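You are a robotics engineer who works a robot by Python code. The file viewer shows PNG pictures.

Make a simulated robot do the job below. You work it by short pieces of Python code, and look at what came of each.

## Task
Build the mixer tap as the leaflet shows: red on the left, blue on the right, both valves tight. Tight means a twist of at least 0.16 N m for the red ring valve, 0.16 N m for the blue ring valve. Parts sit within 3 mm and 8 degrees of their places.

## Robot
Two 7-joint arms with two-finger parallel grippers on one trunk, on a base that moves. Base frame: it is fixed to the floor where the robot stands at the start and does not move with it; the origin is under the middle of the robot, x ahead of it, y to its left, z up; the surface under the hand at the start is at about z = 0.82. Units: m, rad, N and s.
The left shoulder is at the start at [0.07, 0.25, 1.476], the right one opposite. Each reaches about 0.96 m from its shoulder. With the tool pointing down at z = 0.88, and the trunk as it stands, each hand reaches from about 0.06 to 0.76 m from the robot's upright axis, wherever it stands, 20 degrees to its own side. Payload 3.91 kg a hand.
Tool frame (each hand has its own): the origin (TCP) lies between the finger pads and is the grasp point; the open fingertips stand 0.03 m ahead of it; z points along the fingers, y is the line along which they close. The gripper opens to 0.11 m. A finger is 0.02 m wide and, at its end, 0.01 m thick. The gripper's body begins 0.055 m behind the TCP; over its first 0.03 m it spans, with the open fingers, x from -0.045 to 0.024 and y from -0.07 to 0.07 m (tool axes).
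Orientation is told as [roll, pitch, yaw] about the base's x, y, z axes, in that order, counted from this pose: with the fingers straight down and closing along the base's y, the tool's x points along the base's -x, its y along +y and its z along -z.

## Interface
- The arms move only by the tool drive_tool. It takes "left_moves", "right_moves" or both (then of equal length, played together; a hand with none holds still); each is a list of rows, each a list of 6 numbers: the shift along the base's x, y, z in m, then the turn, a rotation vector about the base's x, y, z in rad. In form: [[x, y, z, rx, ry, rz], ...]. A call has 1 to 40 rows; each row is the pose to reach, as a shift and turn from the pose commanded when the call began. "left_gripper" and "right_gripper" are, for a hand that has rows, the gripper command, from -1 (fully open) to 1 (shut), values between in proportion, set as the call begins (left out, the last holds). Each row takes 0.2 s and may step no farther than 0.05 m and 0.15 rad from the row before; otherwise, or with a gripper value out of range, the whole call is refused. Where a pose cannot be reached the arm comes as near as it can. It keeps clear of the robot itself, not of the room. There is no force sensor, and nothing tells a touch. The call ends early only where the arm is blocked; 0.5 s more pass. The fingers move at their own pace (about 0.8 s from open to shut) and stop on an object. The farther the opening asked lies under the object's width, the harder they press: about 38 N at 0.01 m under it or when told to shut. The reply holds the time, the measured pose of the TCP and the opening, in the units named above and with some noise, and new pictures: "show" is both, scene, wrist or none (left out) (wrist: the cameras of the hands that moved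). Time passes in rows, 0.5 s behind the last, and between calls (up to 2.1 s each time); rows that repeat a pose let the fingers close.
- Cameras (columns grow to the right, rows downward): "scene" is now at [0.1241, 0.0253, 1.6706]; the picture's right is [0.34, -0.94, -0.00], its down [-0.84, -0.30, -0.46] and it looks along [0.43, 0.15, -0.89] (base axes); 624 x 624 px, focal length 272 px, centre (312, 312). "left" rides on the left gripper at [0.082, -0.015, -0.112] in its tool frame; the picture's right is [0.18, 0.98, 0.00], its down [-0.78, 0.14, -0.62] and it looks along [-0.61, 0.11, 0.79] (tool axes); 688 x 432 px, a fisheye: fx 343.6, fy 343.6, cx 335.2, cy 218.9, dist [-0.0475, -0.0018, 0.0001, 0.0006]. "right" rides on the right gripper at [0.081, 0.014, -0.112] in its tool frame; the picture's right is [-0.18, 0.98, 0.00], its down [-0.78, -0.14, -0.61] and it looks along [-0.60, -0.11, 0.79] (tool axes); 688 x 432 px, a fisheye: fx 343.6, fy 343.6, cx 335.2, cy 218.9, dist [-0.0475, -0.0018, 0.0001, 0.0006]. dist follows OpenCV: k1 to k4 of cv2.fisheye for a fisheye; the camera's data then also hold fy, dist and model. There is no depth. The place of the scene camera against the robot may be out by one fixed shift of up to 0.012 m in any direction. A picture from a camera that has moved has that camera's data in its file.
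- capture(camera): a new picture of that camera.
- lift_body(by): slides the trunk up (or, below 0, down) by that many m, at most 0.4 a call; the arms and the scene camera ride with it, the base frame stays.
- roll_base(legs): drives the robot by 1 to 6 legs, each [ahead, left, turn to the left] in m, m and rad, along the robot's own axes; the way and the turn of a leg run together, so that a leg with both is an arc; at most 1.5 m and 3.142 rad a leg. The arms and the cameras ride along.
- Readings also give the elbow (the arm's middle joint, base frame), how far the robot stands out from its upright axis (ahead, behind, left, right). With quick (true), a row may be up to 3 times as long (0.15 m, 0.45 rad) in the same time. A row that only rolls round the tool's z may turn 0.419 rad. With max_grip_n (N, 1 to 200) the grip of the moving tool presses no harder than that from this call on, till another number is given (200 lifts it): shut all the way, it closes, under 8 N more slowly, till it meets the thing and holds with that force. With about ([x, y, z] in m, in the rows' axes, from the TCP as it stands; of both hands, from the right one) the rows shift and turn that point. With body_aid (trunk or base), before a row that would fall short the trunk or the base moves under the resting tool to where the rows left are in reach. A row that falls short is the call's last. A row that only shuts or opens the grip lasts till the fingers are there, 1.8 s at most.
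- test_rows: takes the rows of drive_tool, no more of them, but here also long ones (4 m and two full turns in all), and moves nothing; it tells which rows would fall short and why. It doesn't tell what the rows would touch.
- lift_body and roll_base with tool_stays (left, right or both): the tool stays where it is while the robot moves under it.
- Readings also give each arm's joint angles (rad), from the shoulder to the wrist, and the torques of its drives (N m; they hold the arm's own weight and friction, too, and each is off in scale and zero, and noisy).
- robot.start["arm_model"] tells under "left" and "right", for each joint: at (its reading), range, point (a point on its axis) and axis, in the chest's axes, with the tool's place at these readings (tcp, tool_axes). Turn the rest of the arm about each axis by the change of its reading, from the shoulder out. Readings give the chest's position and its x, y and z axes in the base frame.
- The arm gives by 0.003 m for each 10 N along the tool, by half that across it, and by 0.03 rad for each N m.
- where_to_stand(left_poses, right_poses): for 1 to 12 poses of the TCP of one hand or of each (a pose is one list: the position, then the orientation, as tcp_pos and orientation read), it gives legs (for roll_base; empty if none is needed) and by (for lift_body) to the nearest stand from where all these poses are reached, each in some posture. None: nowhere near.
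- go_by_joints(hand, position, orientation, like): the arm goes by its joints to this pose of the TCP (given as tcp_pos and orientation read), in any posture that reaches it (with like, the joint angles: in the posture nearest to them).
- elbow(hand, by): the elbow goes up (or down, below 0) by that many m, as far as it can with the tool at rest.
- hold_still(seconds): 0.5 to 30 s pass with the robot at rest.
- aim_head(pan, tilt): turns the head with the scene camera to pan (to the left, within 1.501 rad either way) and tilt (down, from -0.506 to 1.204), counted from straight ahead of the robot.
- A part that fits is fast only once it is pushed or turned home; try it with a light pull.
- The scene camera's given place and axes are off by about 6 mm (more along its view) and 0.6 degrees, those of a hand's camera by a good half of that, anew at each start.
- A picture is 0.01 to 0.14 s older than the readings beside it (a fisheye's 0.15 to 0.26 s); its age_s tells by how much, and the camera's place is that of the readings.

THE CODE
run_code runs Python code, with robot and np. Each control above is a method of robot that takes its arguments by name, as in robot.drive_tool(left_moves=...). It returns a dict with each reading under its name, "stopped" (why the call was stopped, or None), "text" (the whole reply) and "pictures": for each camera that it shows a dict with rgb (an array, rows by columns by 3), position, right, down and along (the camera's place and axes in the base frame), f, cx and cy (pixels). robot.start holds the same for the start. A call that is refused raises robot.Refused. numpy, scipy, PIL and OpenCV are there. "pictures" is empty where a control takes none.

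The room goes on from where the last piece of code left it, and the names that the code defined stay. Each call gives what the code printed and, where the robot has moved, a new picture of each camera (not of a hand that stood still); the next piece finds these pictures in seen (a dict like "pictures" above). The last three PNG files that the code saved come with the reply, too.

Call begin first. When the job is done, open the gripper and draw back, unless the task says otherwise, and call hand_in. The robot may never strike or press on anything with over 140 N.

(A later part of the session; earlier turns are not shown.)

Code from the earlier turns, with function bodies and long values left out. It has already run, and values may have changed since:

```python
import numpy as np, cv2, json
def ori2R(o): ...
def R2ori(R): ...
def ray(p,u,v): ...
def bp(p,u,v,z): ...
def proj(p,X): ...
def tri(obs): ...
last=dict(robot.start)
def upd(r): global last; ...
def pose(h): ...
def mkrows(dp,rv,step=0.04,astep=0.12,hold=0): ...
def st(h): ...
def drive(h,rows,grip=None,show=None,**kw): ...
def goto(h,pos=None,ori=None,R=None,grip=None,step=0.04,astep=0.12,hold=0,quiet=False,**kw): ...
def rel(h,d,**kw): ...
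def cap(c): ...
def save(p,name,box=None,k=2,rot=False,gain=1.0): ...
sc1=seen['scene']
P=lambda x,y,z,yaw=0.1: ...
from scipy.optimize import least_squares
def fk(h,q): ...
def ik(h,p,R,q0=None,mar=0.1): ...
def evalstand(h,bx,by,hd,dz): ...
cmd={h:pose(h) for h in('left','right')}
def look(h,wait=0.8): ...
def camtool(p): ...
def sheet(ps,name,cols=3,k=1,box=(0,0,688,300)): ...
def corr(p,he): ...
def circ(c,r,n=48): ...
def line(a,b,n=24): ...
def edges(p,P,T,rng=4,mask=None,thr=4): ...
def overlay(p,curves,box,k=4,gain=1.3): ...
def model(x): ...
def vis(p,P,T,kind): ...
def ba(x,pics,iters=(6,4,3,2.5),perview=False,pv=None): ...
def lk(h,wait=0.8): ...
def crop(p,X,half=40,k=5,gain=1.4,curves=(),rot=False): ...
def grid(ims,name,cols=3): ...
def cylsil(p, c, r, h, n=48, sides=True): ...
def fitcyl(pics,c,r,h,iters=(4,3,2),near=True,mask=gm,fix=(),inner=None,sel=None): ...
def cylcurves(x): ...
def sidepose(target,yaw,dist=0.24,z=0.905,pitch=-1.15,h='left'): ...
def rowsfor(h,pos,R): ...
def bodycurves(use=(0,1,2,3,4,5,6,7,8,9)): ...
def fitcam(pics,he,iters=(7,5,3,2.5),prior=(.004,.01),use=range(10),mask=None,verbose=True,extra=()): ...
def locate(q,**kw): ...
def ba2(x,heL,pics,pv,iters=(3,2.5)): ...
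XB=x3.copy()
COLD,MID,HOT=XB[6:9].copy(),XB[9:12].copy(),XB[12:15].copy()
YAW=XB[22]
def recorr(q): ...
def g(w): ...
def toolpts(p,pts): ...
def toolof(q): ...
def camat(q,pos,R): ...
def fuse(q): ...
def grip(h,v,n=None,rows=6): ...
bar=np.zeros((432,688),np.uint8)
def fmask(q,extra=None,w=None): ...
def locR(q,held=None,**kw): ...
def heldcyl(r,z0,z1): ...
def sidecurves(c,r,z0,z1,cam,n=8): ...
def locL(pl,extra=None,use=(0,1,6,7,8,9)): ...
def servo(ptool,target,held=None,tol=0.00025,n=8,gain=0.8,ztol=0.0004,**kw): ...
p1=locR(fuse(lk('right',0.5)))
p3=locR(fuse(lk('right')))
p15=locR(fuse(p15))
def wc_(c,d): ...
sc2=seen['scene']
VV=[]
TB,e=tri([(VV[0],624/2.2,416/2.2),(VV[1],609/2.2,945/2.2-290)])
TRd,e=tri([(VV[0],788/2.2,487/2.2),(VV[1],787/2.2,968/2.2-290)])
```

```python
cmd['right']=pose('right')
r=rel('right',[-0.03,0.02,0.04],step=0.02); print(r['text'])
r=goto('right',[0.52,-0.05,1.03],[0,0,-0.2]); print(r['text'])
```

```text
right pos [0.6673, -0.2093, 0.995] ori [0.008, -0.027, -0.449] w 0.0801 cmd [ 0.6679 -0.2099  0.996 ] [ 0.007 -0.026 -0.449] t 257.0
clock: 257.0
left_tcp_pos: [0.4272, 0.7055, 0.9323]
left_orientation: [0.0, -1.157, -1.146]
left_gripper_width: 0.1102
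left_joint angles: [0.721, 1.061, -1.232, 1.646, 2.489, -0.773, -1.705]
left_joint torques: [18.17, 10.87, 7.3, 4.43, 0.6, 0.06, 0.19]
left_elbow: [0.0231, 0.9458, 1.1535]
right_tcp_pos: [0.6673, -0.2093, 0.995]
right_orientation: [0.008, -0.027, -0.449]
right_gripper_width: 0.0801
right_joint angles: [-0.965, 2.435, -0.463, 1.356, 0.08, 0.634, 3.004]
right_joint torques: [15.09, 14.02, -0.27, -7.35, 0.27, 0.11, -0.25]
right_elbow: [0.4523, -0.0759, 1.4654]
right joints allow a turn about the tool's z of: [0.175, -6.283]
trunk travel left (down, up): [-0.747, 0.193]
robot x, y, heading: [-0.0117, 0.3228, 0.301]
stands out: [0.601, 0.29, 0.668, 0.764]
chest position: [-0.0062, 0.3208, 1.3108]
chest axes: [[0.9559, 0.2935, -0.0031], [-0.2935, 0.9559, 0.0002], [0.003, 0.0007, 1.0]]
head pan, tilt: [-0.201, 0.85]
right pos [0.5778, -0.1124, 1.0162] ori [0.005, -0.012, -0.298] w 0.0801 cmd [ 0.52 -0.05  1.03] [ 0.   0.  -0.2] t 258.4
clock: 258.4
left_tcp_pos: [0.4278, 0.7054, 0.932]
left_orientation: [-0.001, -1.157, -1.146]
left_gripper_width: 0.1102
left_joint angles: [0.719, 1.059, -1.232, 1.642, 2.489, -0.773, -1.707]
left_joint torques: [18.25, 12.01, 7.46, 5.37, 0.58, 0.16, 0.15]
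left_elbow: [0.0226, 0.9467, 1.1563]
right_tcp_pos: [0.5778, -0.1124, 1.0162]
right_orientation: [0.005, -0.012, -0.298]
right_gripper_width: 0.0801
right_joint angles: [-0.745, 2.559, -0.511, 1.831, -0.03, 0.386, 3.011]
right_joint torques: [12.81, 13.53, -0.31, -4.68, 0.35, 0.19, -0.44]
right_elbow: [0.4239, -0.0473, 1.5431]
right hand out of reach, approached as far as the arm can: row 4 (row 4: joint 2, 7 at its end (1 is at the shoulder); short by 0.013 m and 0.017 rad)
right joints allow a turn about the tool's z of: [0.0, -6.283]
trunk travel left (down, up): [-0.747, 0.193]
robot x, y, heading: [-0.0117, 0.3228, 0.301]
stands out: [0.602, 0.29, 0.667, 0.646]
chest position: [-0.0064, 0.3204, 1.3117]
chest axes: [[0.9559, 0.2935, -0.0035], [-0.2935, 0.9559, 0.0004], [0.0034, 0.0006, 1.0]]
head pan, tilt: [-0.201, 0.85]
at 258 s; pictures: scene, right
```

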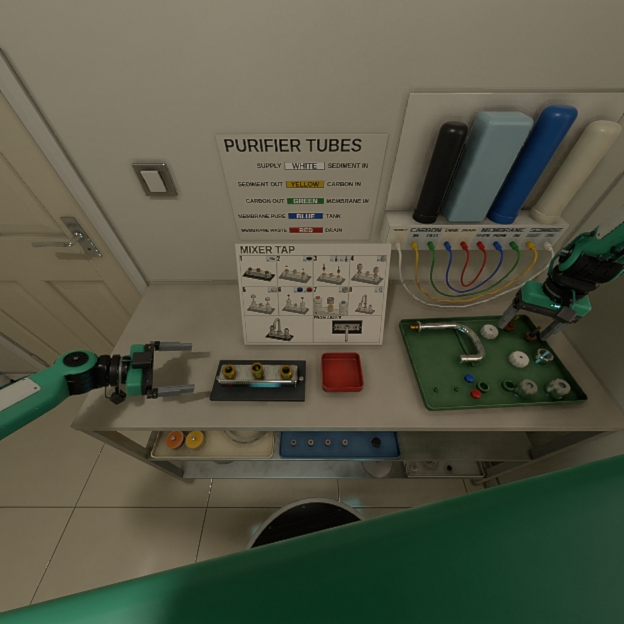

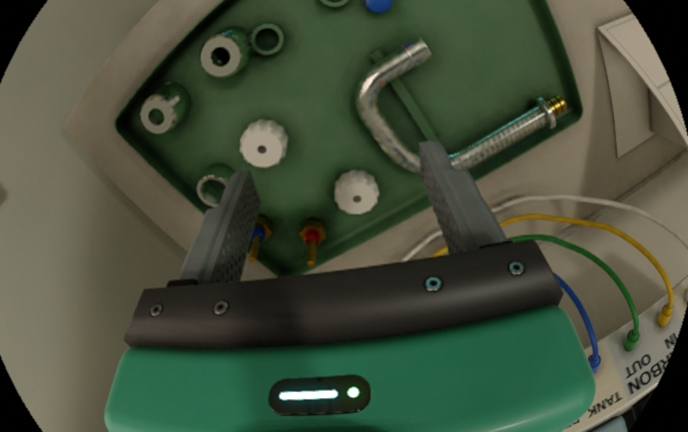

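```python
_drive=drive
def drive(h,rows,grip=None,show=None,**kw):
    r=_drive(h,rows,grip,show,**kw)
    if not r['stopped'] and ('out of reach' in r['text'] or 'short by' in r['text']):
        print('SHORT:',[l for l in r['text'].split('\n') if 'short by' in l or 'out of reach' in l]); cmd[h]=pose(h); r['stopped']='short'
    return r
cmd['right']=pose('right')
def chest(): return np.array(last['chest position']),np.array(last['chest axes']).T
def ikw(h,p,R,q0):
    c,Q=chest(); return ik(h,Q.T@(np.array(p)-c),Q.T@R,np.array(q0,float))
def path(h,q0,q1,n=9):
    c,Q=chest()
    for t in np.linspace(0,1,n):
        a,b,pts=fk(h,np.array(q0)*(1-t)+np.array(q1)*t); print(round(t,2),'tcp',np.round(c+Q@a,3),'wrist',np.round(c+Q@pts[5],3),'elbow',np.round(c+Q@pts[3],3),'z',np.round(Q@b[:,2],2))
qt,e=ikw('right',[0.50,0.0,1.06],ori2R([0,0,0.1]),[0.6,1.3,-1.0,2.0,1.2,-1.3,0.8]); print(qt,e)
path('right',last['right_joint angles'],qt)
```

```text
[ 0.7047  1.5798 -0.8955  2.1896  1.4644 -1.4128  0.8188] 4.7623144302155325e-07
0.0 tcp [ 0.573 -0.114  1.019] wrist [ 0.57  -0.115  1.208] elbow [ 0.421 -0.05   1.541] z [ 0.02  0.   -1.  ]
0.12 tcp [ 0.605 -0.134  1.048] wrist [ 0.545 -0.142  1.228] elbow [ 0.373 -0.106  1.554] z [ 0.32  0.04 -0.95]
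0.25 tcp [ 0.62  -0.16   1.072] wrist [ 0.521 -0.156  1.234] elbow [ 0.325 -0.157  1.549] z [ 0.52 -0.02 -0.85]
0.38 tcp [ 0.618 -0.181  1.082] wrist [ 0.503 -0.157  1.231] elbow [ 0.284 -0.201  1.527] z [ 0.61 -0.12 -0.79]
0.5 tcp [ 0.604 -0.187  1.076] wrist [ 0.492 -0.146  1.224] elbow [ 0.251 -0.237  1.491] z [ 0.59 -0.22 -0.78]
0.62 tcp [ 0.582 -0.168  1.06 ] wrist [ 0.489 -0.122  1.219] elbow [ 0.232 -0.263  1.446] z [ 0.49 -0.24 -0.84]
0.75 tcp [ 0.558 -0.125  1.045] wrist [ 0.491 -0.088  1.219] elbow [ 0.228 -0.279  1.398] z [ 0.35 -0.19 -0.92]
0.88 tcp [ 0.531 -0.064  1.043] wrist [ 0.496 -0.047  1.229] elbow [ 0.239 -0.284  1.35 ] z [ 0.18 -0.09 -0.98]
1.0 tcp [0.5  0.   1.06] wrist [0.5  0.   1.25] elbow [ 0.263 -0.278  1.31 ] z [ 0.  0. -1.]
at 258 s; pictures: none, as the robot has not moved
```

```python
r=upd(robot.go_by_joints(hand='right',position=[0.5,0.0,1.06],orientation=[0,0,0.1],like=[float(v) for v in qt])); print(r['stopped'],last['right_joint angles'],last['right_tcp_pos'],last['right_orientation'])
cmd['right']=(np.array([0.5,0.0,1.06]),ori2R([0,0,0.1]))
def hexpts(c,af,a0,n=5):
    rr=af/np.sqrt(3); K=[np.array(c)+rr*np.array([np.cos(a0+np.pi/6+i*np.pi/3),np.sin(a0+np.pi/6+i*np.pi/3),0]) for i in range(6)]
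    L=[line(K[i],K[(i+1)%6],n) for i in range(6)]
    return np.vstack([l[0] for l in L]),np.vstack([l[1] for l in L])
def hexcorn(p,uv,z): return np.array([bp(p,u,v,z) for u,v in uv])
# corners of the hexagons' top faces in two views
oR=[tri([(VV[4],315+a/4,79+b/4),(VV[2],289+c/4,31+d/4)])[0] for (a,b),(c,d) in [((205,92),(212,121)),((272,141),(278,120)),((124,127),(122,147))]]
oB=[tri([(VV[4],233+a/4,39+b/4),(VV[2],203+c/4,28+d/4)])[0] for (a,b),(c,d) in [((198,100),(176,115)),((277,130),(273,112)),((124,151),(102,152))]]
print(np.array(oR),np.array(oB))
def zat(p,u,v,xy):
    d=ray(p,u,v); t=((np.array(xy[:2])-p['position'][:2])@d[:2])/(d[:2]@d[:2]); return p['position'][2]+t*d[2]
p=VV[2]
print('hex top/bot at front corner',zat(p,289+212/4,31+121/4,oR[0]),zat(p,289+207/4,31+66/4,oR[0]))
print('foot',zat(p,289+180/4,31+22/4,TRd-[.0085,0,0]),'ring top',zat(p,289+203/4,31+196/4,TRd-[.0075,0,0]),'tip',zat(p,289+234/4,31+388/4,TRd))
D=np.linalg.norm(p['position']-(TRd-[0,0,.05])); print('thread dia',114/4/343*D,'ring',96/4/343*D*.97,'stem',45/4/343*D*.95)
```

```text
None [0.508, 1.604, -0.705, 2.201, 1.478, -1.393, 0.819] [0.5, 0.0012, 1.0605] [0.001, 0.002, 0.098]
[[ 0.7015 -0.2073  0.8469]
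 [ 0.7125 -0.1955  0.8439]
 [ 0.707  -0.2216  0.8472]] [[ 0.6695 -0.2603  0.8463]
 [ 0.6764 -0.248   0.846 ]
 [ 0.6768 -0.2735  0.8461]]
hex top/bot at front corner 0.8468784631628883 0.8368873921670271
foot 0.8238080868547769 ring top 0.8564169515170217 tip 0.8881732650600105
thread dia 0.020035524987318157 ring 0.01636586041069357 stem 0.007513321870244308
at 262 s; pictures: scene, right
```

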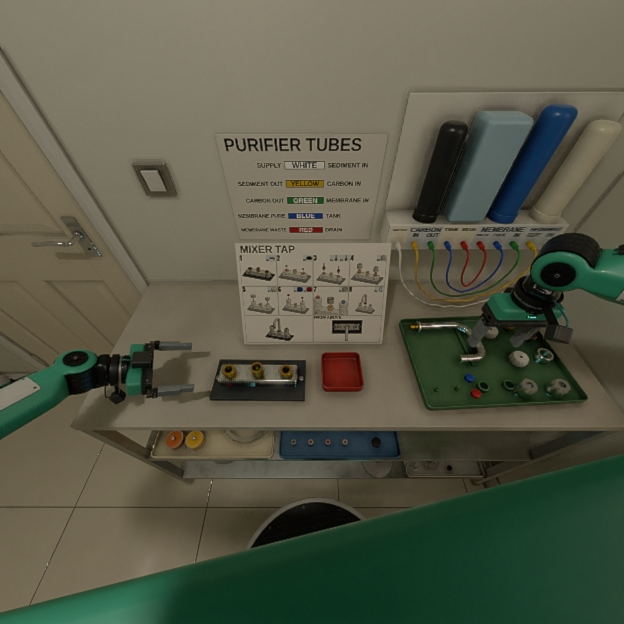

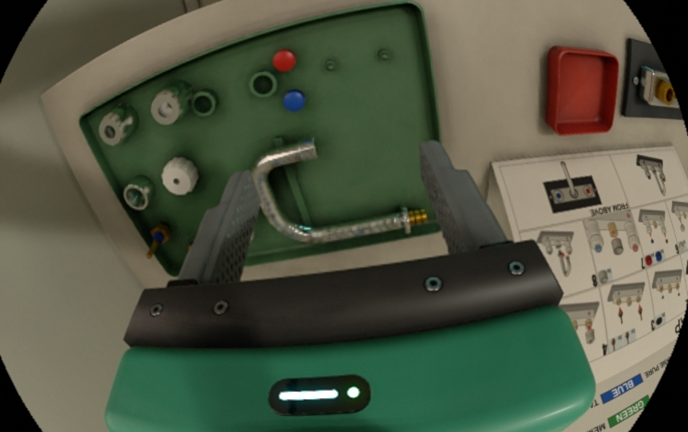

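```python
def fithex(pics,c,af,a0,iters=(3,2,1.5),fix=(),mask=None,faronly=True):
    x=np.r_[c,af,a0]; x0=x.copy()
    for rng in iters:
        obs=[]
        for p in pics:
            P,T=hexpts(x[:3],x[3],x[4]); e,nn,ok=edges(p,P,T,rng,mask if mask is not None else fmask(p))
            u=proj(p,P); ax=proj(p,np.array([x[:3]+[0,0,z] for z in np.linspace(0,.04,20)])); rr=np.r_[[.009]*6,[.0048]*14]*343/np.linalg.norm(p['position']-x[:3])
            ok&=(np.linalg.norm(u[:,None]-ax[None],axis=2)>rr+1).all(1); obs.append((e[ok],nn[ok],ok))
        def f(z,split=False):
            P,_=hexpts(z[:3],z[3],z[4]); rs=[((proj(p,P[o[2]])-o[0])*o[1]).sum(1) for p,o in zip(pics,obs)]
            if split: return rs
            return np.concatenate(rs+[(z-x0)*np.array([1e5 if i in fix else (20 if i<4 else .2) for i in range(5)])])
        x=least_squares(f,x,loss='soft_l1',f_scale=0.7,x_scale=[1e-3]*4+[.05]).x
    print('hex',np.round(x[:4]*1000,2),round(x[4],3),[(len(r),round(float(np.median(np.abs(r))),2)) for r in f(x,True)])
    return x
VS=[VV[0],VV[3],VV[4],VV[5]]
hR=fithex(VS,[.718,-.2098,.8468],.026,np.pi/2-.15,fix=(2,)); hB=fithex(VS,[.6837,-.2612,.8465],.026,np.pi/2+.015,fix=(2,))
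print('yaws',hR[4]-np.pi/2,hB[4]-np.pi/2)
grid([crop(p,h[:3],36,5,2.2,[hexpts(h[:3],h[3],h[4])[0]]) for h in (hR,hB) for p in VS],'a.png',4)
for u,v in [(75,5),(200,105),(260,155),(333,204)]: print(bp(VV[5],u,v,0.842))
```

```text
hex [ 715.11 -210.37  846.8    25.61] 1.359 [(14, 0.4), (14, 0.37), (24, 0.29), (21, 0.5)]
hex [ 682.65 -260.51  846.5    25.97] 1.565 [(20, 0.53), (14, 0.48), (19, 0.61), (23, 0.29)]
yaws -0.21143167725610068 -0.0060831826879002016
[ 0.4923 -0.3212  0.842 ]
[ 0.6366 -0.3024  0.842 ]
[ 0.6964 -0.2957  0.842 ]
[ 0.7669 -0.2792  0.842 ]
at 262 s; pictures: a.png
```

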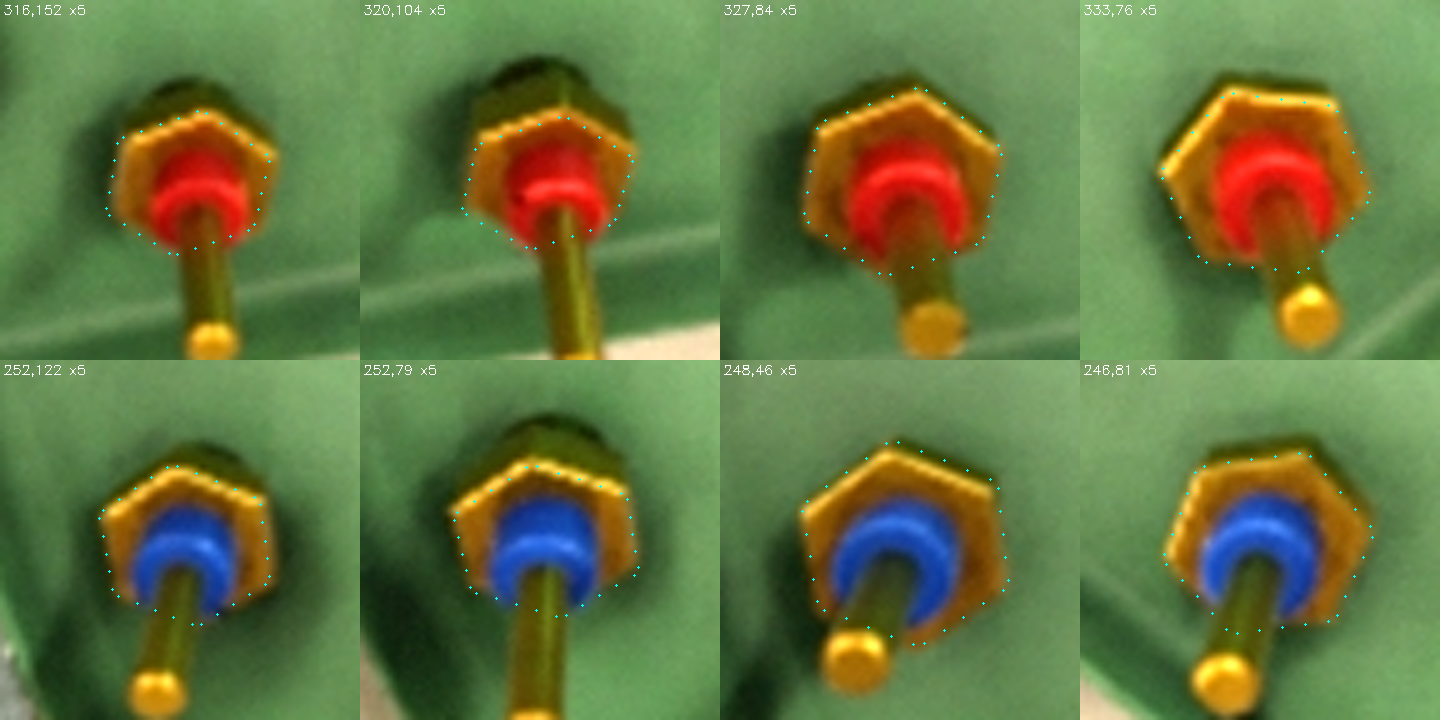

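```python
yR=-0.19
goto('right',[0.62,-0.14,0.98],[0,0,yR],quiet=True,grip=g(0.040))
goto('right',[hR[0],hR[1],0.95],quiet=True); print(last['right_joint angles'],last['right_elbow'])
goto('right',[hR[0],hR[1],0.89],step=0.015)
h=hR.copy()
def center(h,zs,fit,tol=(.0008,.0005)):
    for zt in zs:
        p=fuse(lk('right',0.6)); h=fit(p,h); pos,R=p['tool']; off=h[:3]-(pos+R@[0,-.0004,pos[2]-h[2]]); o=R.T@off; print('offset tool',np.round(o[:2]*1000,2),'z',round(pos[2],4),'ori',np.round(R2ori(R),3))
        if abs(cmd['right'][0][2]-zs[-1])<1e-5 and abs(o[1])<tol[1] and abs(o[0])<tol[0]: break
        r=goto('right',[*(cmd['right'][0][:2]+0.7*off[:2]),zt],step=0.006,quiet=True)
        if r['stopped']: break
    return p,h
fh=lambda p,h: fithex([p],h[:3],.026,h[4],fix=(2,3))
p,h=center(h,[0.876,0.867,0.867,0.867,0.867],fh)
grid([crop(p,h[:3],60,6,2,[hexpts(h[:3],h[3],h[4])[0]])],'a.png',1)
```

```text
[0.679, 1.19, -0.707, 1.079, 1.311, -1.442, 0.26] [0.3458, -0.2163, 1.1966]
right pos [0.7146, -0.2084, 0.8897] ori [0.0, 0.002, -0.191] w 0.0408 cmd [ 0.7151 -0.2104  0.89  ] [ 0.    0.   -0.19] t 266.9
hex [ 714.52 -209.57  846.8    26.  ] 1.375 [(23, 0.11)]
offset tool [ 0.08 -0.16] z 0.8903 ori [ 0.001  0.002 -0.192]
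hex [ 714.44 -210.11  846.8    26.  ] 1.374 [(23, 0.23)]
offset tool [0.19 0.65] z 0.876 ori [-0.     0.002 -0.191]
hex [ 714.33 -209.2   846.8    26.  ] 1.378 [(23, 0.21)]
offset tool [0.61 0.54] z 0.8671 ori [ 0.     0.002 -0.192]
hex [ 714.24 -209.14  846.8    26.  ] 1.377 [(23, 0.15)]
offset tool [0.59 0.39] z 0.8671 ori [ 0.     0.002 -0.192]
at 271 s; pictures: scene, right, a.png
```

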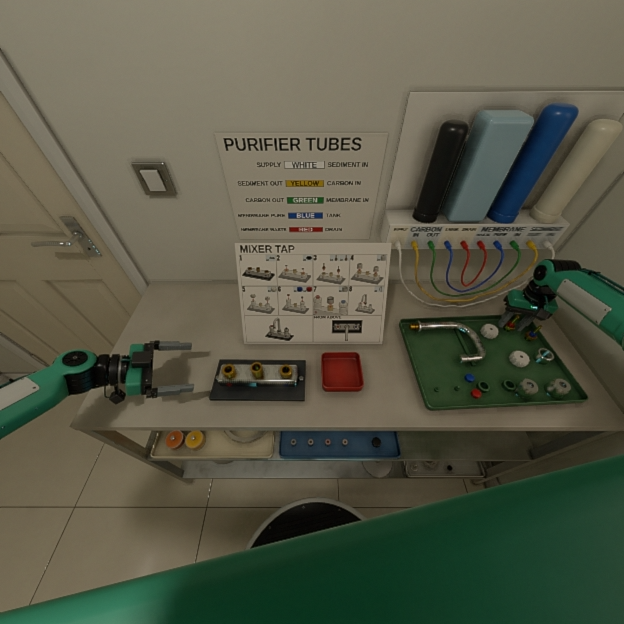

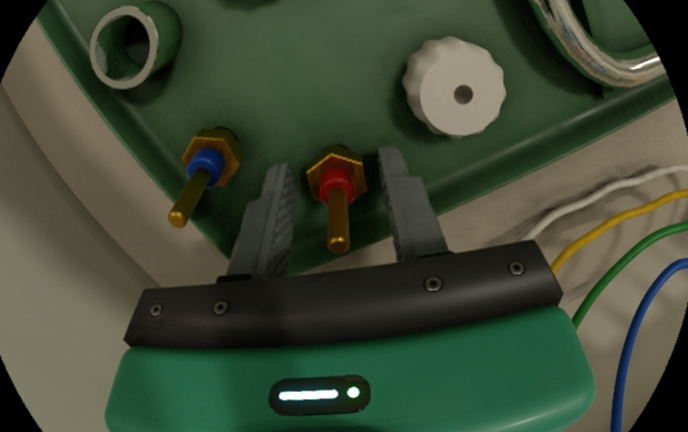

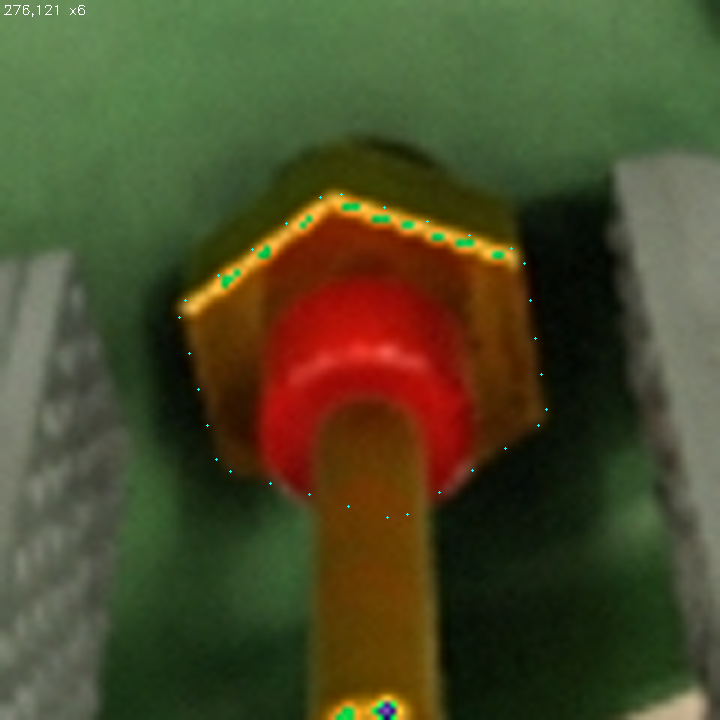

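```python
grip('right',1,15,7)
pg=fuse(lk('right',0.5))
rel('right',[0,0,0.02],step=0.005,quiet=True)
rel('right',[-0.01,0,0.09],step=0.03,quiet=True)
goto('right',[0.50,0.10,0.99],[0,0,0.1],quiet=True)
rel('left',[-0.012,0.027,0],quiet=True)
goto('right',[0.47,0.40,0.99],quiet=True)
goto('right',HOT+[0,0,0.09],quiet=True); st('right')
def turn(d,dz=0,n=None,**kw):
    n=n or max(1,int(np.ceil(abs(d)/0.14)))
    return drive('right',[[0,0,dz*(i+1)/n,0,0,d*(i+1)/n] for i in range(n)],**kw)
def tq(n=3):
    v=[last['right_joint torques'][6]]
    for i in range(n-1): v.append(upd(robot.hold_still(seconds=0.5))['right_joint torques'][6])
    return np.mean(v)
for d in [-0.3,-0.3,-0.1,-0.03,0.3,1.2,1.5,1.5,0.3,-0.3,-0.3,-0.1,-0.03,0.73]:
    r=turn(d)
    print(d,'q7',last['right_joint angles'][6],'tq',last['right_joint torques'][6],round(tq(),3),last['right_tcp_pos'])
    if r['stopped']: break
print(r['text'])
```

```text
width 0.0288
right pos [0.457, 0.6058, 0.9727] ori [0.001, -0.002, 0.101] w 0.0288 cmd [0.4572 0.6042 0.9732] [0.  0.  0.1] t 284.7
-0.3 q7 1.812 tq -0.33 -0.33 [0.4585, 0.6046, 0.9736]
-0.3 q7 2.091 tq -0.5 -0.387 [0.4587, 0.6043, 0.9737]
-0.1 q7 2.178 tq -0.32 -0.337 [0.4586, 0.6046, 0.9735]
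-0.03 q7 2.204 tq -0.38 -0.33 [0.4568, 0.6044, 0.9725]
0.3 q7 1.939 tq -0.31 -0.317 [0.457, 0.6038, 0.9736]
1.2 q7 0.796 tq -0.34 -0.32 [0.4569, 0.6037, 0.9735]
1.5 q7 -0.656 tq -0.31 -0.327 [0.4574, 0.6044, 0.9717]
1.5 q7 -2.138 tq -0.32 -0.317 [0.4579, 0.6053, 0.9719]
0.3 q7 -2.436 tq -0.22 -0.287 [0.4585, 0.6039, 0.9728]
-0.3 q7 -2.133 tq -0.42 -0.35 [0.4588, 0.6047, 0.9724]
-0.3 q7 -1.84 tq -0.29 -0.333 [0.4576, 0.6045, 0.9727]
-0.1 q7 -1.735 tq -0.38 -0.35 [0.4575, 0.6049, 0.9731]
-0.03 q7 -1.703 tq -0.39 -0.34 [0.4572, 0.6041, 0.9729]
0.73 q7 -2.428 tq -0.27 -0.24 [0.4581, 0.6044, 0.9728]
clock: 315.7
left_tcp_pos: [0.4157, 0.7337, 0.9321]
left_orientation: [-0.003, -1.158, -1.149]
left_gripper_width: 0.1102
left_joint angles: [0.695, 1.1, -1.197, 1.627, 2.513, -0.836, -1.742]
left_joint torques: [17.47, 12.55, 7.46, 4.62, 0.61, 0.06, 0.19]
left_elbow: [0.0056, 0.9541, 1.1621]
right_tcp_pos: [0.4581, 0.6045, 0.9728]
right_orientation: [0.001, -0.004, -2.118]
right_gripper_width: 0.0288
right_joint angles: [1.353, -0.005, -1.679, 1.41, 1.367, -1.433, -2.428]
right_joint torques: [21.5, 0.69, 9.73, 1.38, 0.32, 0.12, -0.27]
right_elbow: [0.4963, 0.2391, 1.2204]
right joints allow a turn about the tool's z of: [5.934, -0.524]
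trunk travel left (down, up): [-0.745, 0.195]
robot x, y, heading: [-0.0117, 0.3228, 0.301]
stands out: [0.627, 0.29, 0.678, 0.307]
chest position: [-0.0072, 0.3228, 1.3084]
chest axes: [[0.9559, 0.2935, -0.0038], [-0.2936, 0.9559, -0.002], [0.003, 0.003, 1.0]]
head pan, tilt: [-0.201, 0.85]
at 317 s; pictures: scene, right, left
```

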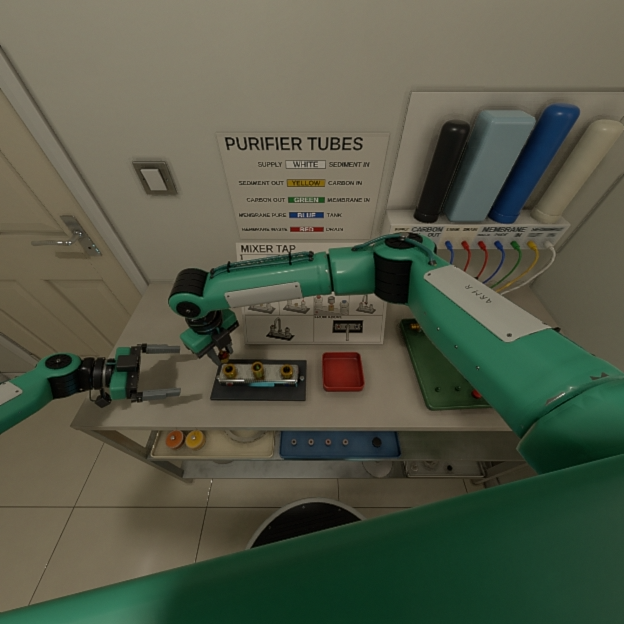

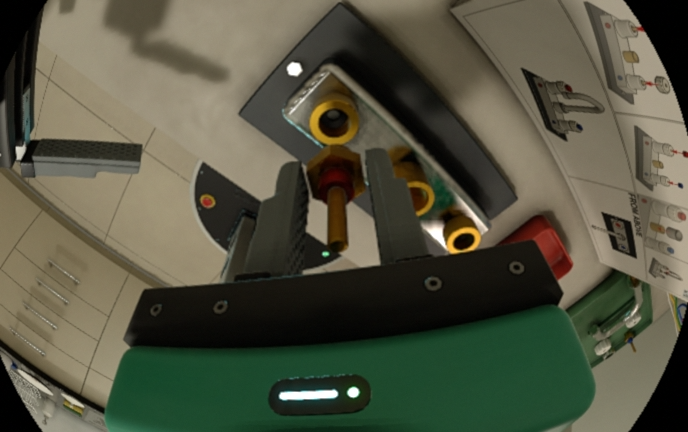

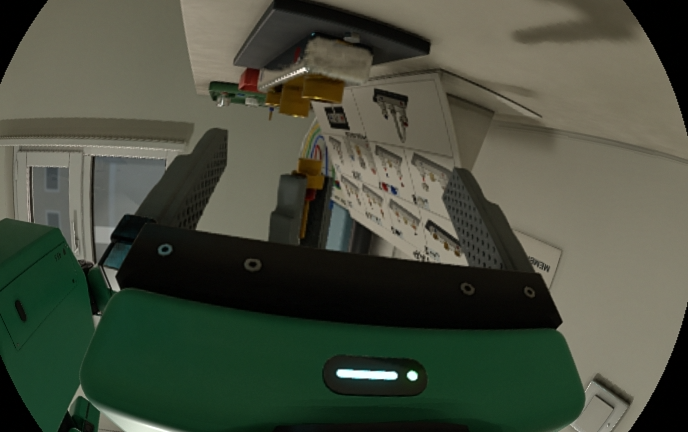

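```python
pn=fuse(lk('right',0.5)); pl=lk('left',0.5)
def tc(p,z=0.02): pos,R=toolof(p); return pos+R@[0,0,z]
grid([crop(p,tc(p),60,4,2.0),crop(pg,tc(pg),60,4,2.0),crop(pn,tc(pn),60,4,2.0)],'a.png',3)
grid([crop(pl,tc(pn),60,7,2.0,rot=True)],'b.png',1)
```

```text
at 318 s; pictures: scene, a.png, b.png
```

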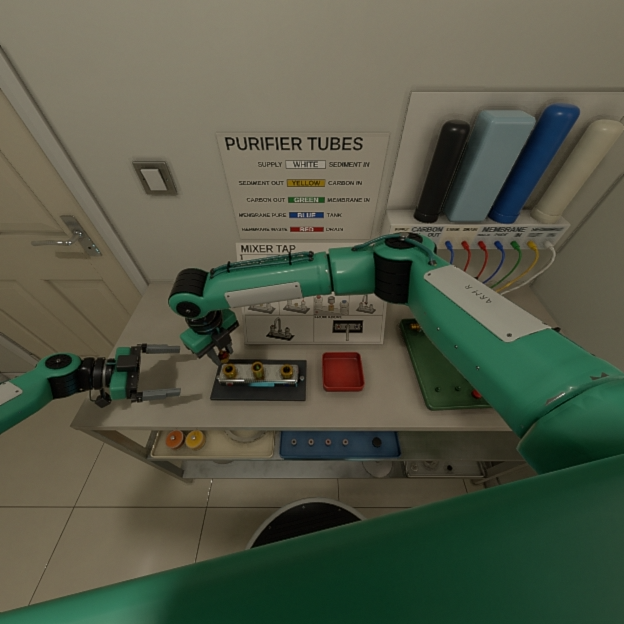

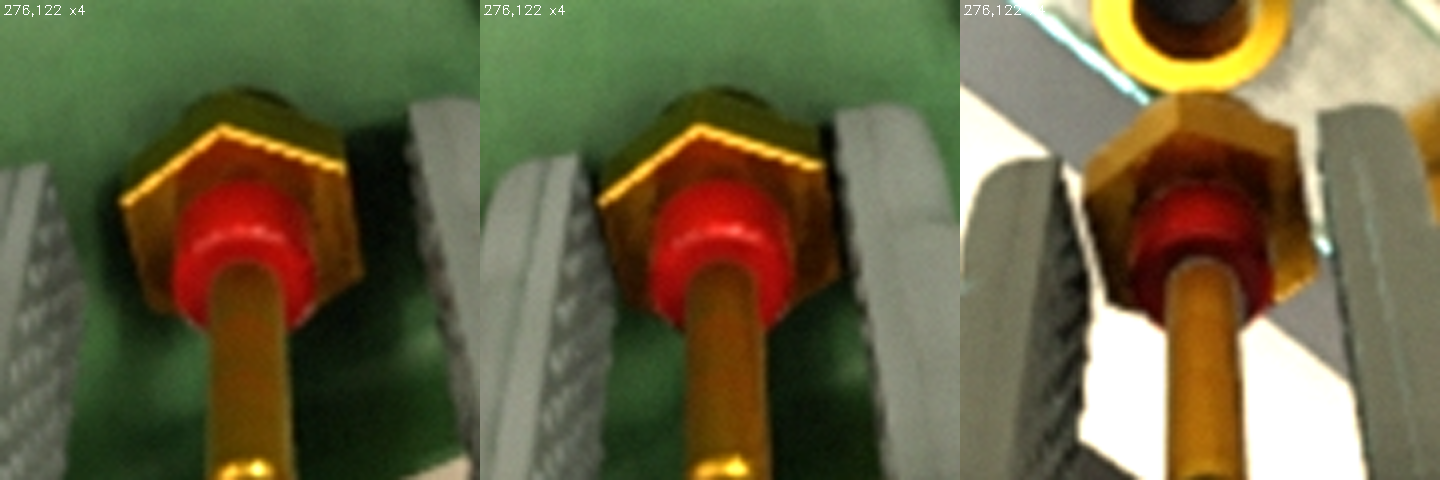

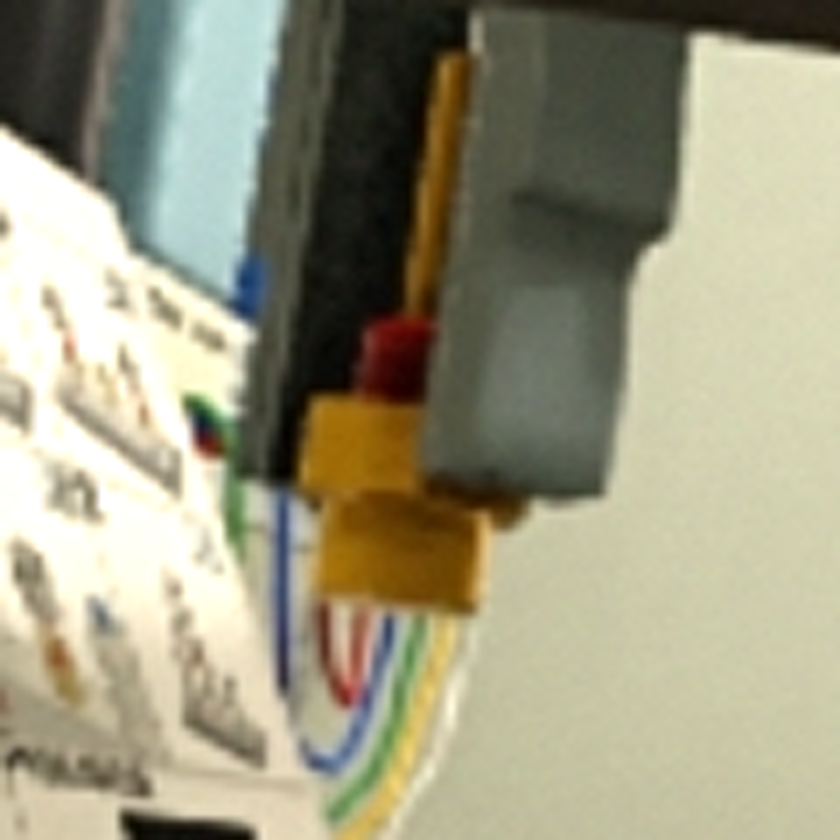

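```python
HV=np.vstack([heldcyl(.016,.018,.032),heldcyl(.011,.03,.044),heldcyl(.009,.008,.02),heldcyl(.005,-.022,.01)])
def valvefit(p,zt=0.020):
    pos,R=toolof(p); c=pos+R@[0,-.0004,zt]; a0=np.arctan2(R[1,1],R[0,1])
    h=fithex([p],c,.026,a0,fix=(2,3),mask=bar); t=R.T@(h[:3]-pos)
    tip=fitcyl([p],pos+R@[t[0],t[1],zt-.0405],.0036,.001,fix=(2,4),mask=bar,near=False,iters=(3,2)); tt=R.T@(tip[:3]-pos)
    print('hex in tool',t*1000,'tip in tool',tt*1000); return t,tt,h
for q_ in (p,pg,pn): t,tt,h=valvefit(q_)
VT=np.array([t[0],t[1],0.0425])
goto('right',HOT+[0,0,0.050],step=0.015,quiet=True)
q=servo(VT,HOT+[0,0,.003],HV,tol=.0004,ztol=.001,n=5)
def locL(pl,verbose=True):
    cam=pl['position']
    extra=sidecurves(HOT,XB[15],HOT[2]-.012,HOT[2]-.001,cam,12)+sidecurves(MID,XB[17],MID[2]-.012,MID[2]-.001,cam,10)+sidecurves(COLD,XB[15],COLD[2]-.01,COLD[2]-.001,cam,6)
    he=fitcam([pl],np.zeros(6),iters=(3,2,2),prior=(.0004,.0015),use=(0,2),extra=extra,verbose=verbose); return corr(pl,he)
ql=locL(fuse(lk('left',0.5)))
pos,R=q['tool']; vc=np.r_[pos+R@VT+[0,0,.0125],.0095,.0125]
grid([crop(q,HOT,50,7,1.8,cylcurves(vc)+[circ(HOT,.01)[0],circ(HOT,.0156)[0]]),crop(ql,HOT+[0,0,.01],35,10,1.8,cylcurves(vc)+[circ(HOT,.01)[0],circ(HOT,.0156)[0]],rot=True)],'a.png',2)
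```

```text
hex [ 714.09 -209.08  847.09   26.  ] 1.377 [(23, 0.21)]
fit mm [ 716.   -209.15  887.59    3.55    1.      0.  ] res [(7, 0.27)]
hex in tool [ 0.7433  0.0122 20.0016] tip in tool [ -1.0687   0.3308 -20.503 ]
hex [ 713.56 -209.76  847.12   26.  ] 1.37 [(21, 0.32)]
fit mm [ 715.48 -209.88  887.62    3.66    1.      0.  ] res [(10, 0.08)]
hex in tool [ 0.8314 -0.6107 20.0035] tip in tool [ -0.8987  -0.3293 -20.5076]
hex [457.13 604.19 952.81  26.  ] -0.525 [(16, 0.25)]
fit mm [456.91 603.28 993.31   3.68   1.     0.  ] res [(21, 0.14)]
hex in tool [ 0.2228 -0.6045 19.9992] tip in tool [ -0.7975  -0.2966 -20.4965]
0 err mm [ 0.63 -0.28 -5.28] ori [ 0.002 -0.003 -2.11 ]
1 err mm [ 0.65  0.63 -0.56] ori [-0.    -0.003 -2.112]
2 err mm [ 0.02 -0.29  0.09] ori [-0.001 -0.004 -2.112]
cam [ 0.03 -0.23  0.32 -0.64  0.57 -0.28] [(85, 0.47)]
at 322 s; pictures: scene, right, a.png
```

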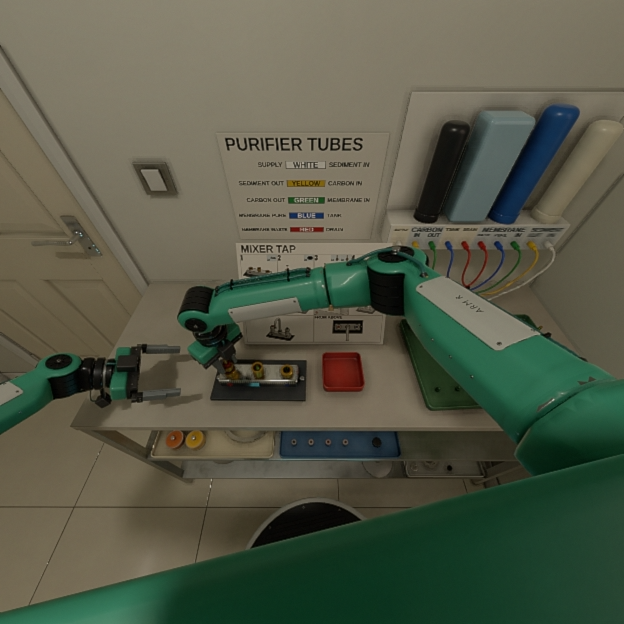

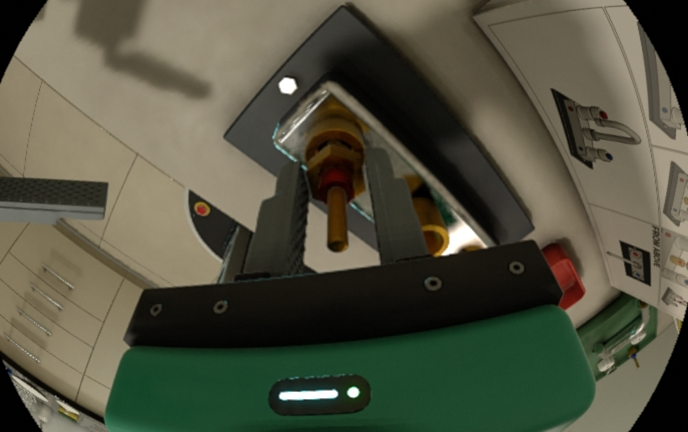

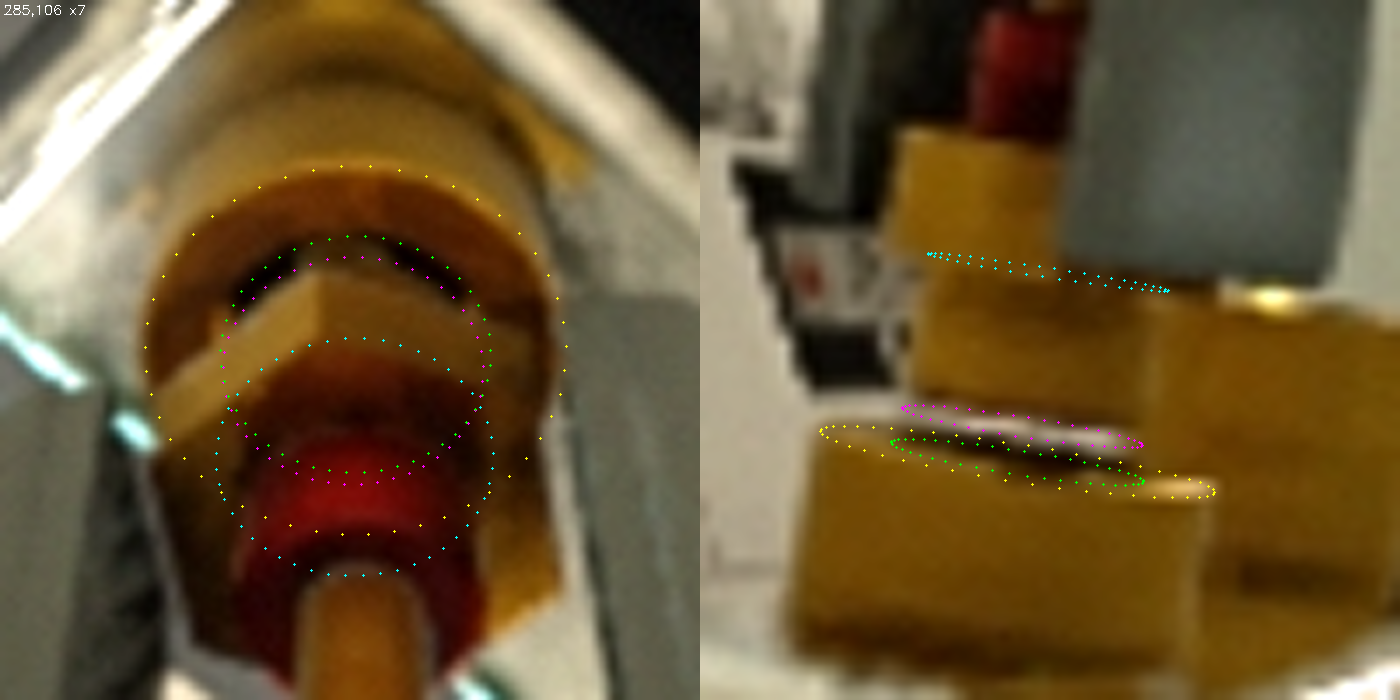

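```python
VT[2]=0.0418
def state(C,held=HV,pt=None,tag=''):
    q=locR(fuse(lk('right',0.5)),held,verbose=False); pos,R=q['tool']; f=pos+R@(VT if pt is None else pt)
    print(tag,'foot rel mm',np.round((f-C)*1000,2),'cmd-meas',np.round((cmd['right'][0]-pos)*1000,1),'read z',last['right_tcp_pos'][2],'q7',last['right_joint angles'][6],'tq',np.array(last['right_joint torques']),'w',last['right_gripper_width'])
    return q,f-C
q,e=state(HOT); z0=cmd['right'][0][2]-q['tool'][0][2]
for i in range(9):
    rel('right',[-e[0]*.5,-e[1]*.5,-0.0015],step=0.001,quiet=True); q,e=state(HOT)
    if cmd['right'][0][2]-q['tool'][0][2]-z0<-0.0016: break
ql=dict(ql,rgb=cap('left')['rgb'])
grid([crop(q,HOT,50,7,1.8),crop(ql,HOT+[0,0,.01],35,10,1.8,[circ(HOT,.0156)[0]],rot=True)],'a.png',2)
```

```text
foot rel mm [-0.01  0.3   3.6 ] cmd-meas [ 0.5  0.3 -0.1] read z 0.928 q7 -2.454 tq [21.27  0.05  9.71  2.12  0.36  0.11 -0.29] w 0.0288
 foot rel mm [ 0.03 -0.23  2.63] cmd-meas [ 0.5  0.7 -0.6] read z 0.9277 q7 -2.454 tq [21.71 -0.58  9.06  1.29  0.27  0.01 -0.29] w 0.0288
 foot rel mm [-0.18 -0.01  1.1 ] cmd-meas [ 0.7  0.6 -0.6] read z 0.9246 q7 -2.456 tq [21.53  0.06  9.58  1.55  0.33  0.08 -0.35] w 0.0288
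 foot rel mm [ 0.25 -0.38 -0.06] cmd-meas [ 0.3  1.  -0.9] read z 0.9238 q7 -2.457 tq [20.27  0.75  7.89  0.79  0.2  -0.13 -0.31] w 0.0288
 foot rel mm [-0.06  0.11 -1.69] cmd-meas [ 0.5  0.7 -0.8] read z 0.9231 q7 -2.457 tq [20.83 -0.32  8.91  1.14  0.21 -0.12 -0.37] w 0.0288
 foot rel mm [-0.23  0.   -3.32] cmd-meas [ 0.7  0.8 -0.6] read z 0.9201 q7 -2.457 tq [21.24  0.68  7.96  1.78  0.38 -0.32 -0.36] w 0.0288
 foot rel mm [-0.24  0.67 -4.04] cmd-meas [ 0.8  0.2 -1.4] read z 0.9207 q7 -2.457 tq [19.84  1.02  7.27  1.04  0.47 -0.39 -0.29] w 0.0288
 foot rel mm [-0.37  0.33 -4.35] cmd-meas [ 1.1  0.2 -2.6] read z 0.9207 q7 -2.459 tq [18.54  0.57  6.2   1.71  0.44 -0.51 -0.31] w 0.0288
at 331 s; pictures: scene, right, a.png
```

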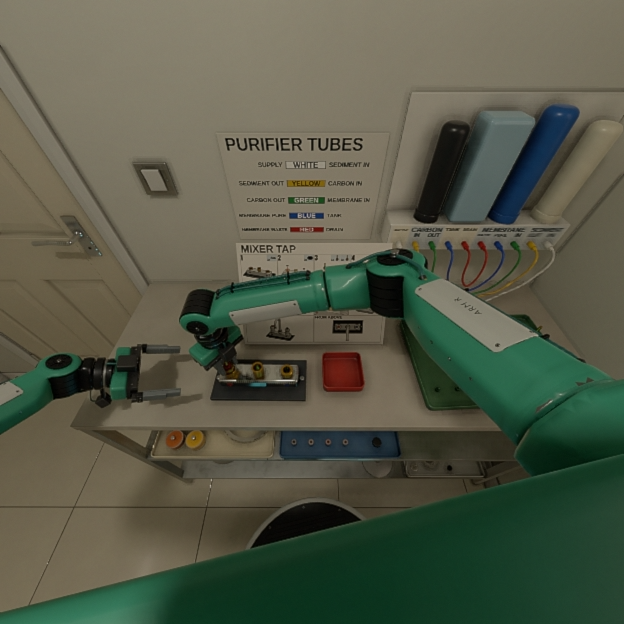

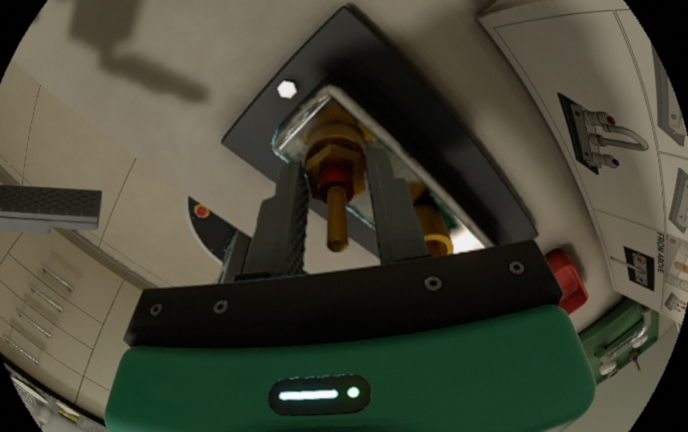

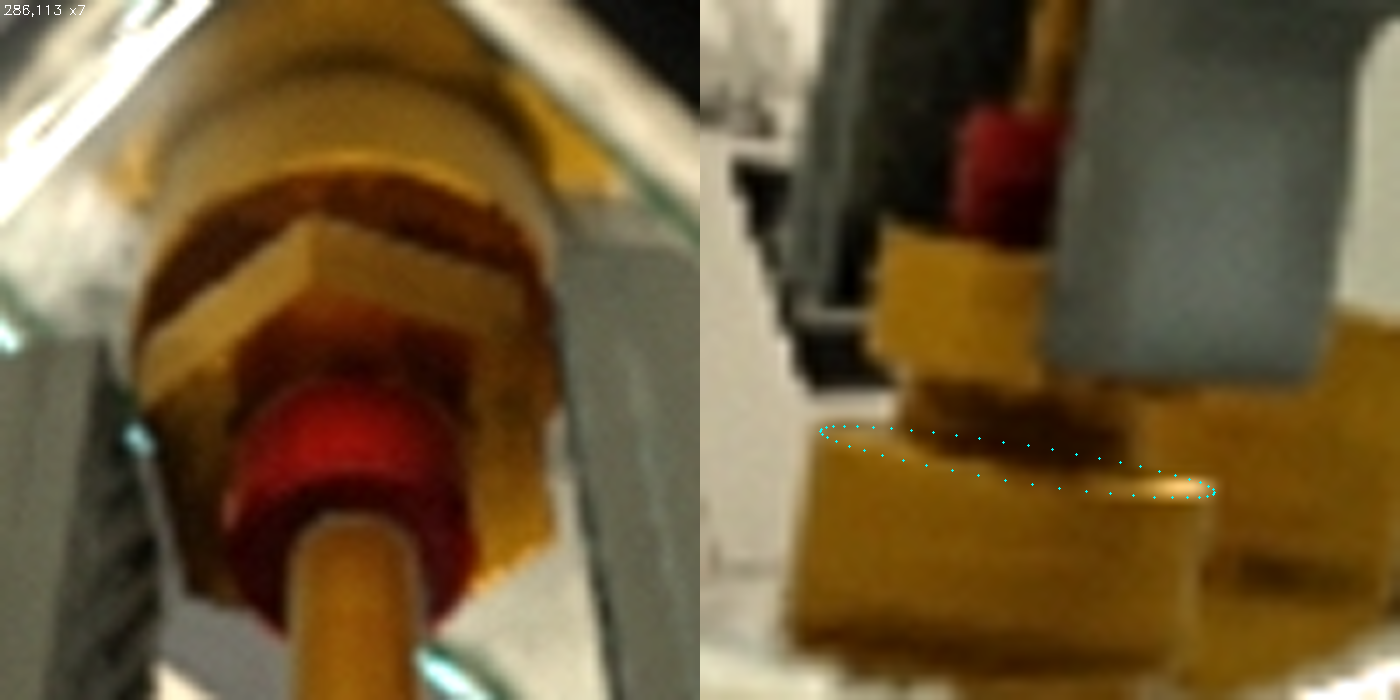

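```python
def state(C,held=HV,pt=None,tag=''):
    t0=last['right_joint torques'][6]
    q=locR(fuse(lk('right',0.5)),held,verbose=False); pos,R=q['tool']; f=pos+R@(VT if pt is None else pt)
    T=last['right_joint torques']; q['tq7']=(t0+T[6])/2
    print(tag,'rel mm',np.round((f-C)*1000,2),'cmd-meas',np.round((cmd['right'][0]-pos)*1000,1),'q7',last['right_joint angles'][6],'t1',T[0],'t6',T[5],'t7',t0,T[6],'w',last['right_gripper_width'])
    return q,f-C
def screw(d,dz=0):
    ab=cmd['right'][1]@np.array([VT[0],VT[1],0]); return turn(d,dz,about=[float(v) for v in ab])
SQ=[]
for i in range(10):
    r=screw(-0.52); q,e=state(HOT); SQ.append(q)
    if r['stopped'] or abs(q['tq7']+0.33)>0.25: break
ql=dict(ql,rgb=cap('left')['rgb'])
grid([crop(q,HOT,50,7,1.8),crop(ql,HOT+[0,0,.01],35,10,1.8,[circ(HOT,.0156)[0]],rot=True)],'a.png',2)
```

```text
rel mm [-0.16  0.14 -4.5 ] cmd-meas [ 0.9  0.6 -2.5] q7 -1.944 t1 19.0 t6 -0.56 t7 -0.39 -0.33 w 0.0288
 rel mm [ 0.26  0.22 -4.47] cmd-meas [ 0.6  0.6 -2.5] q7 -1.435 t1 17.37 t6 -1.04 t7 -0.27 -0.33 w 0.0288
 rel mm [ 0.36  0.05 -4.61] cmd-meas [ 0.5  0.8 -2.4] q7 -0.925 t1 17.37 t6 -0.51 t7 -0.23 -0.32 w 0.0288
 rel mm [ 0.13 -0.24 -5.29] cmd-meas [ 0.7  0.7 -1.7] q7 -0.419 t1 18.55 t6 0.1 t7 -0.25 -0.27 w 0.0288
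 rel mm [ 0.23 -0.44 -4.88] cmd-meas [ 0.6  0.9 -2.1] q7 0.08 t1 17.69 t6 0.16 t7 -0.33 -0.35 w 0.0288
 rel mm [ 0.08 -0.52 -4.97] cmd-meas [ 0.8  0.9 -2. ] q7 0.572 t1 17.42 t6 -0.02 t7 -0.28 -0.29 w 0.0288
 rel mm [-0.26 -0.45 -4.99] cmd-meas [ 0.9  0.7 -2. ] q7 1.061 t1 17.85 t6 0.07 t7 -0.24 -0.32 w 0.0288
 rel mm [-0.03 -0.34 -5.45] cmd-meas [ 1.   0.6 -1.5] q7 1.55 t1 17.98 t6 0.29 t7 -0.32 -0.25 w 0.0288
 rel mm [-0.28 -0.36 -5.64] cmd-meas [ 0.9  0.8 -1.3] q7 2.018 t1 19.09 t6 0.22 t7 -0.32 -0.36 w 0.0288
 rel mm [-0.44  0.66 -5.65] cmd-meas [ 1.1 -0.  -1.3] q7 2.485 t1 18.38 t6 -0.5 t7 -0.36 -0.32 w 0.0288
at 347 s; pictures: scene, right, a.png
```

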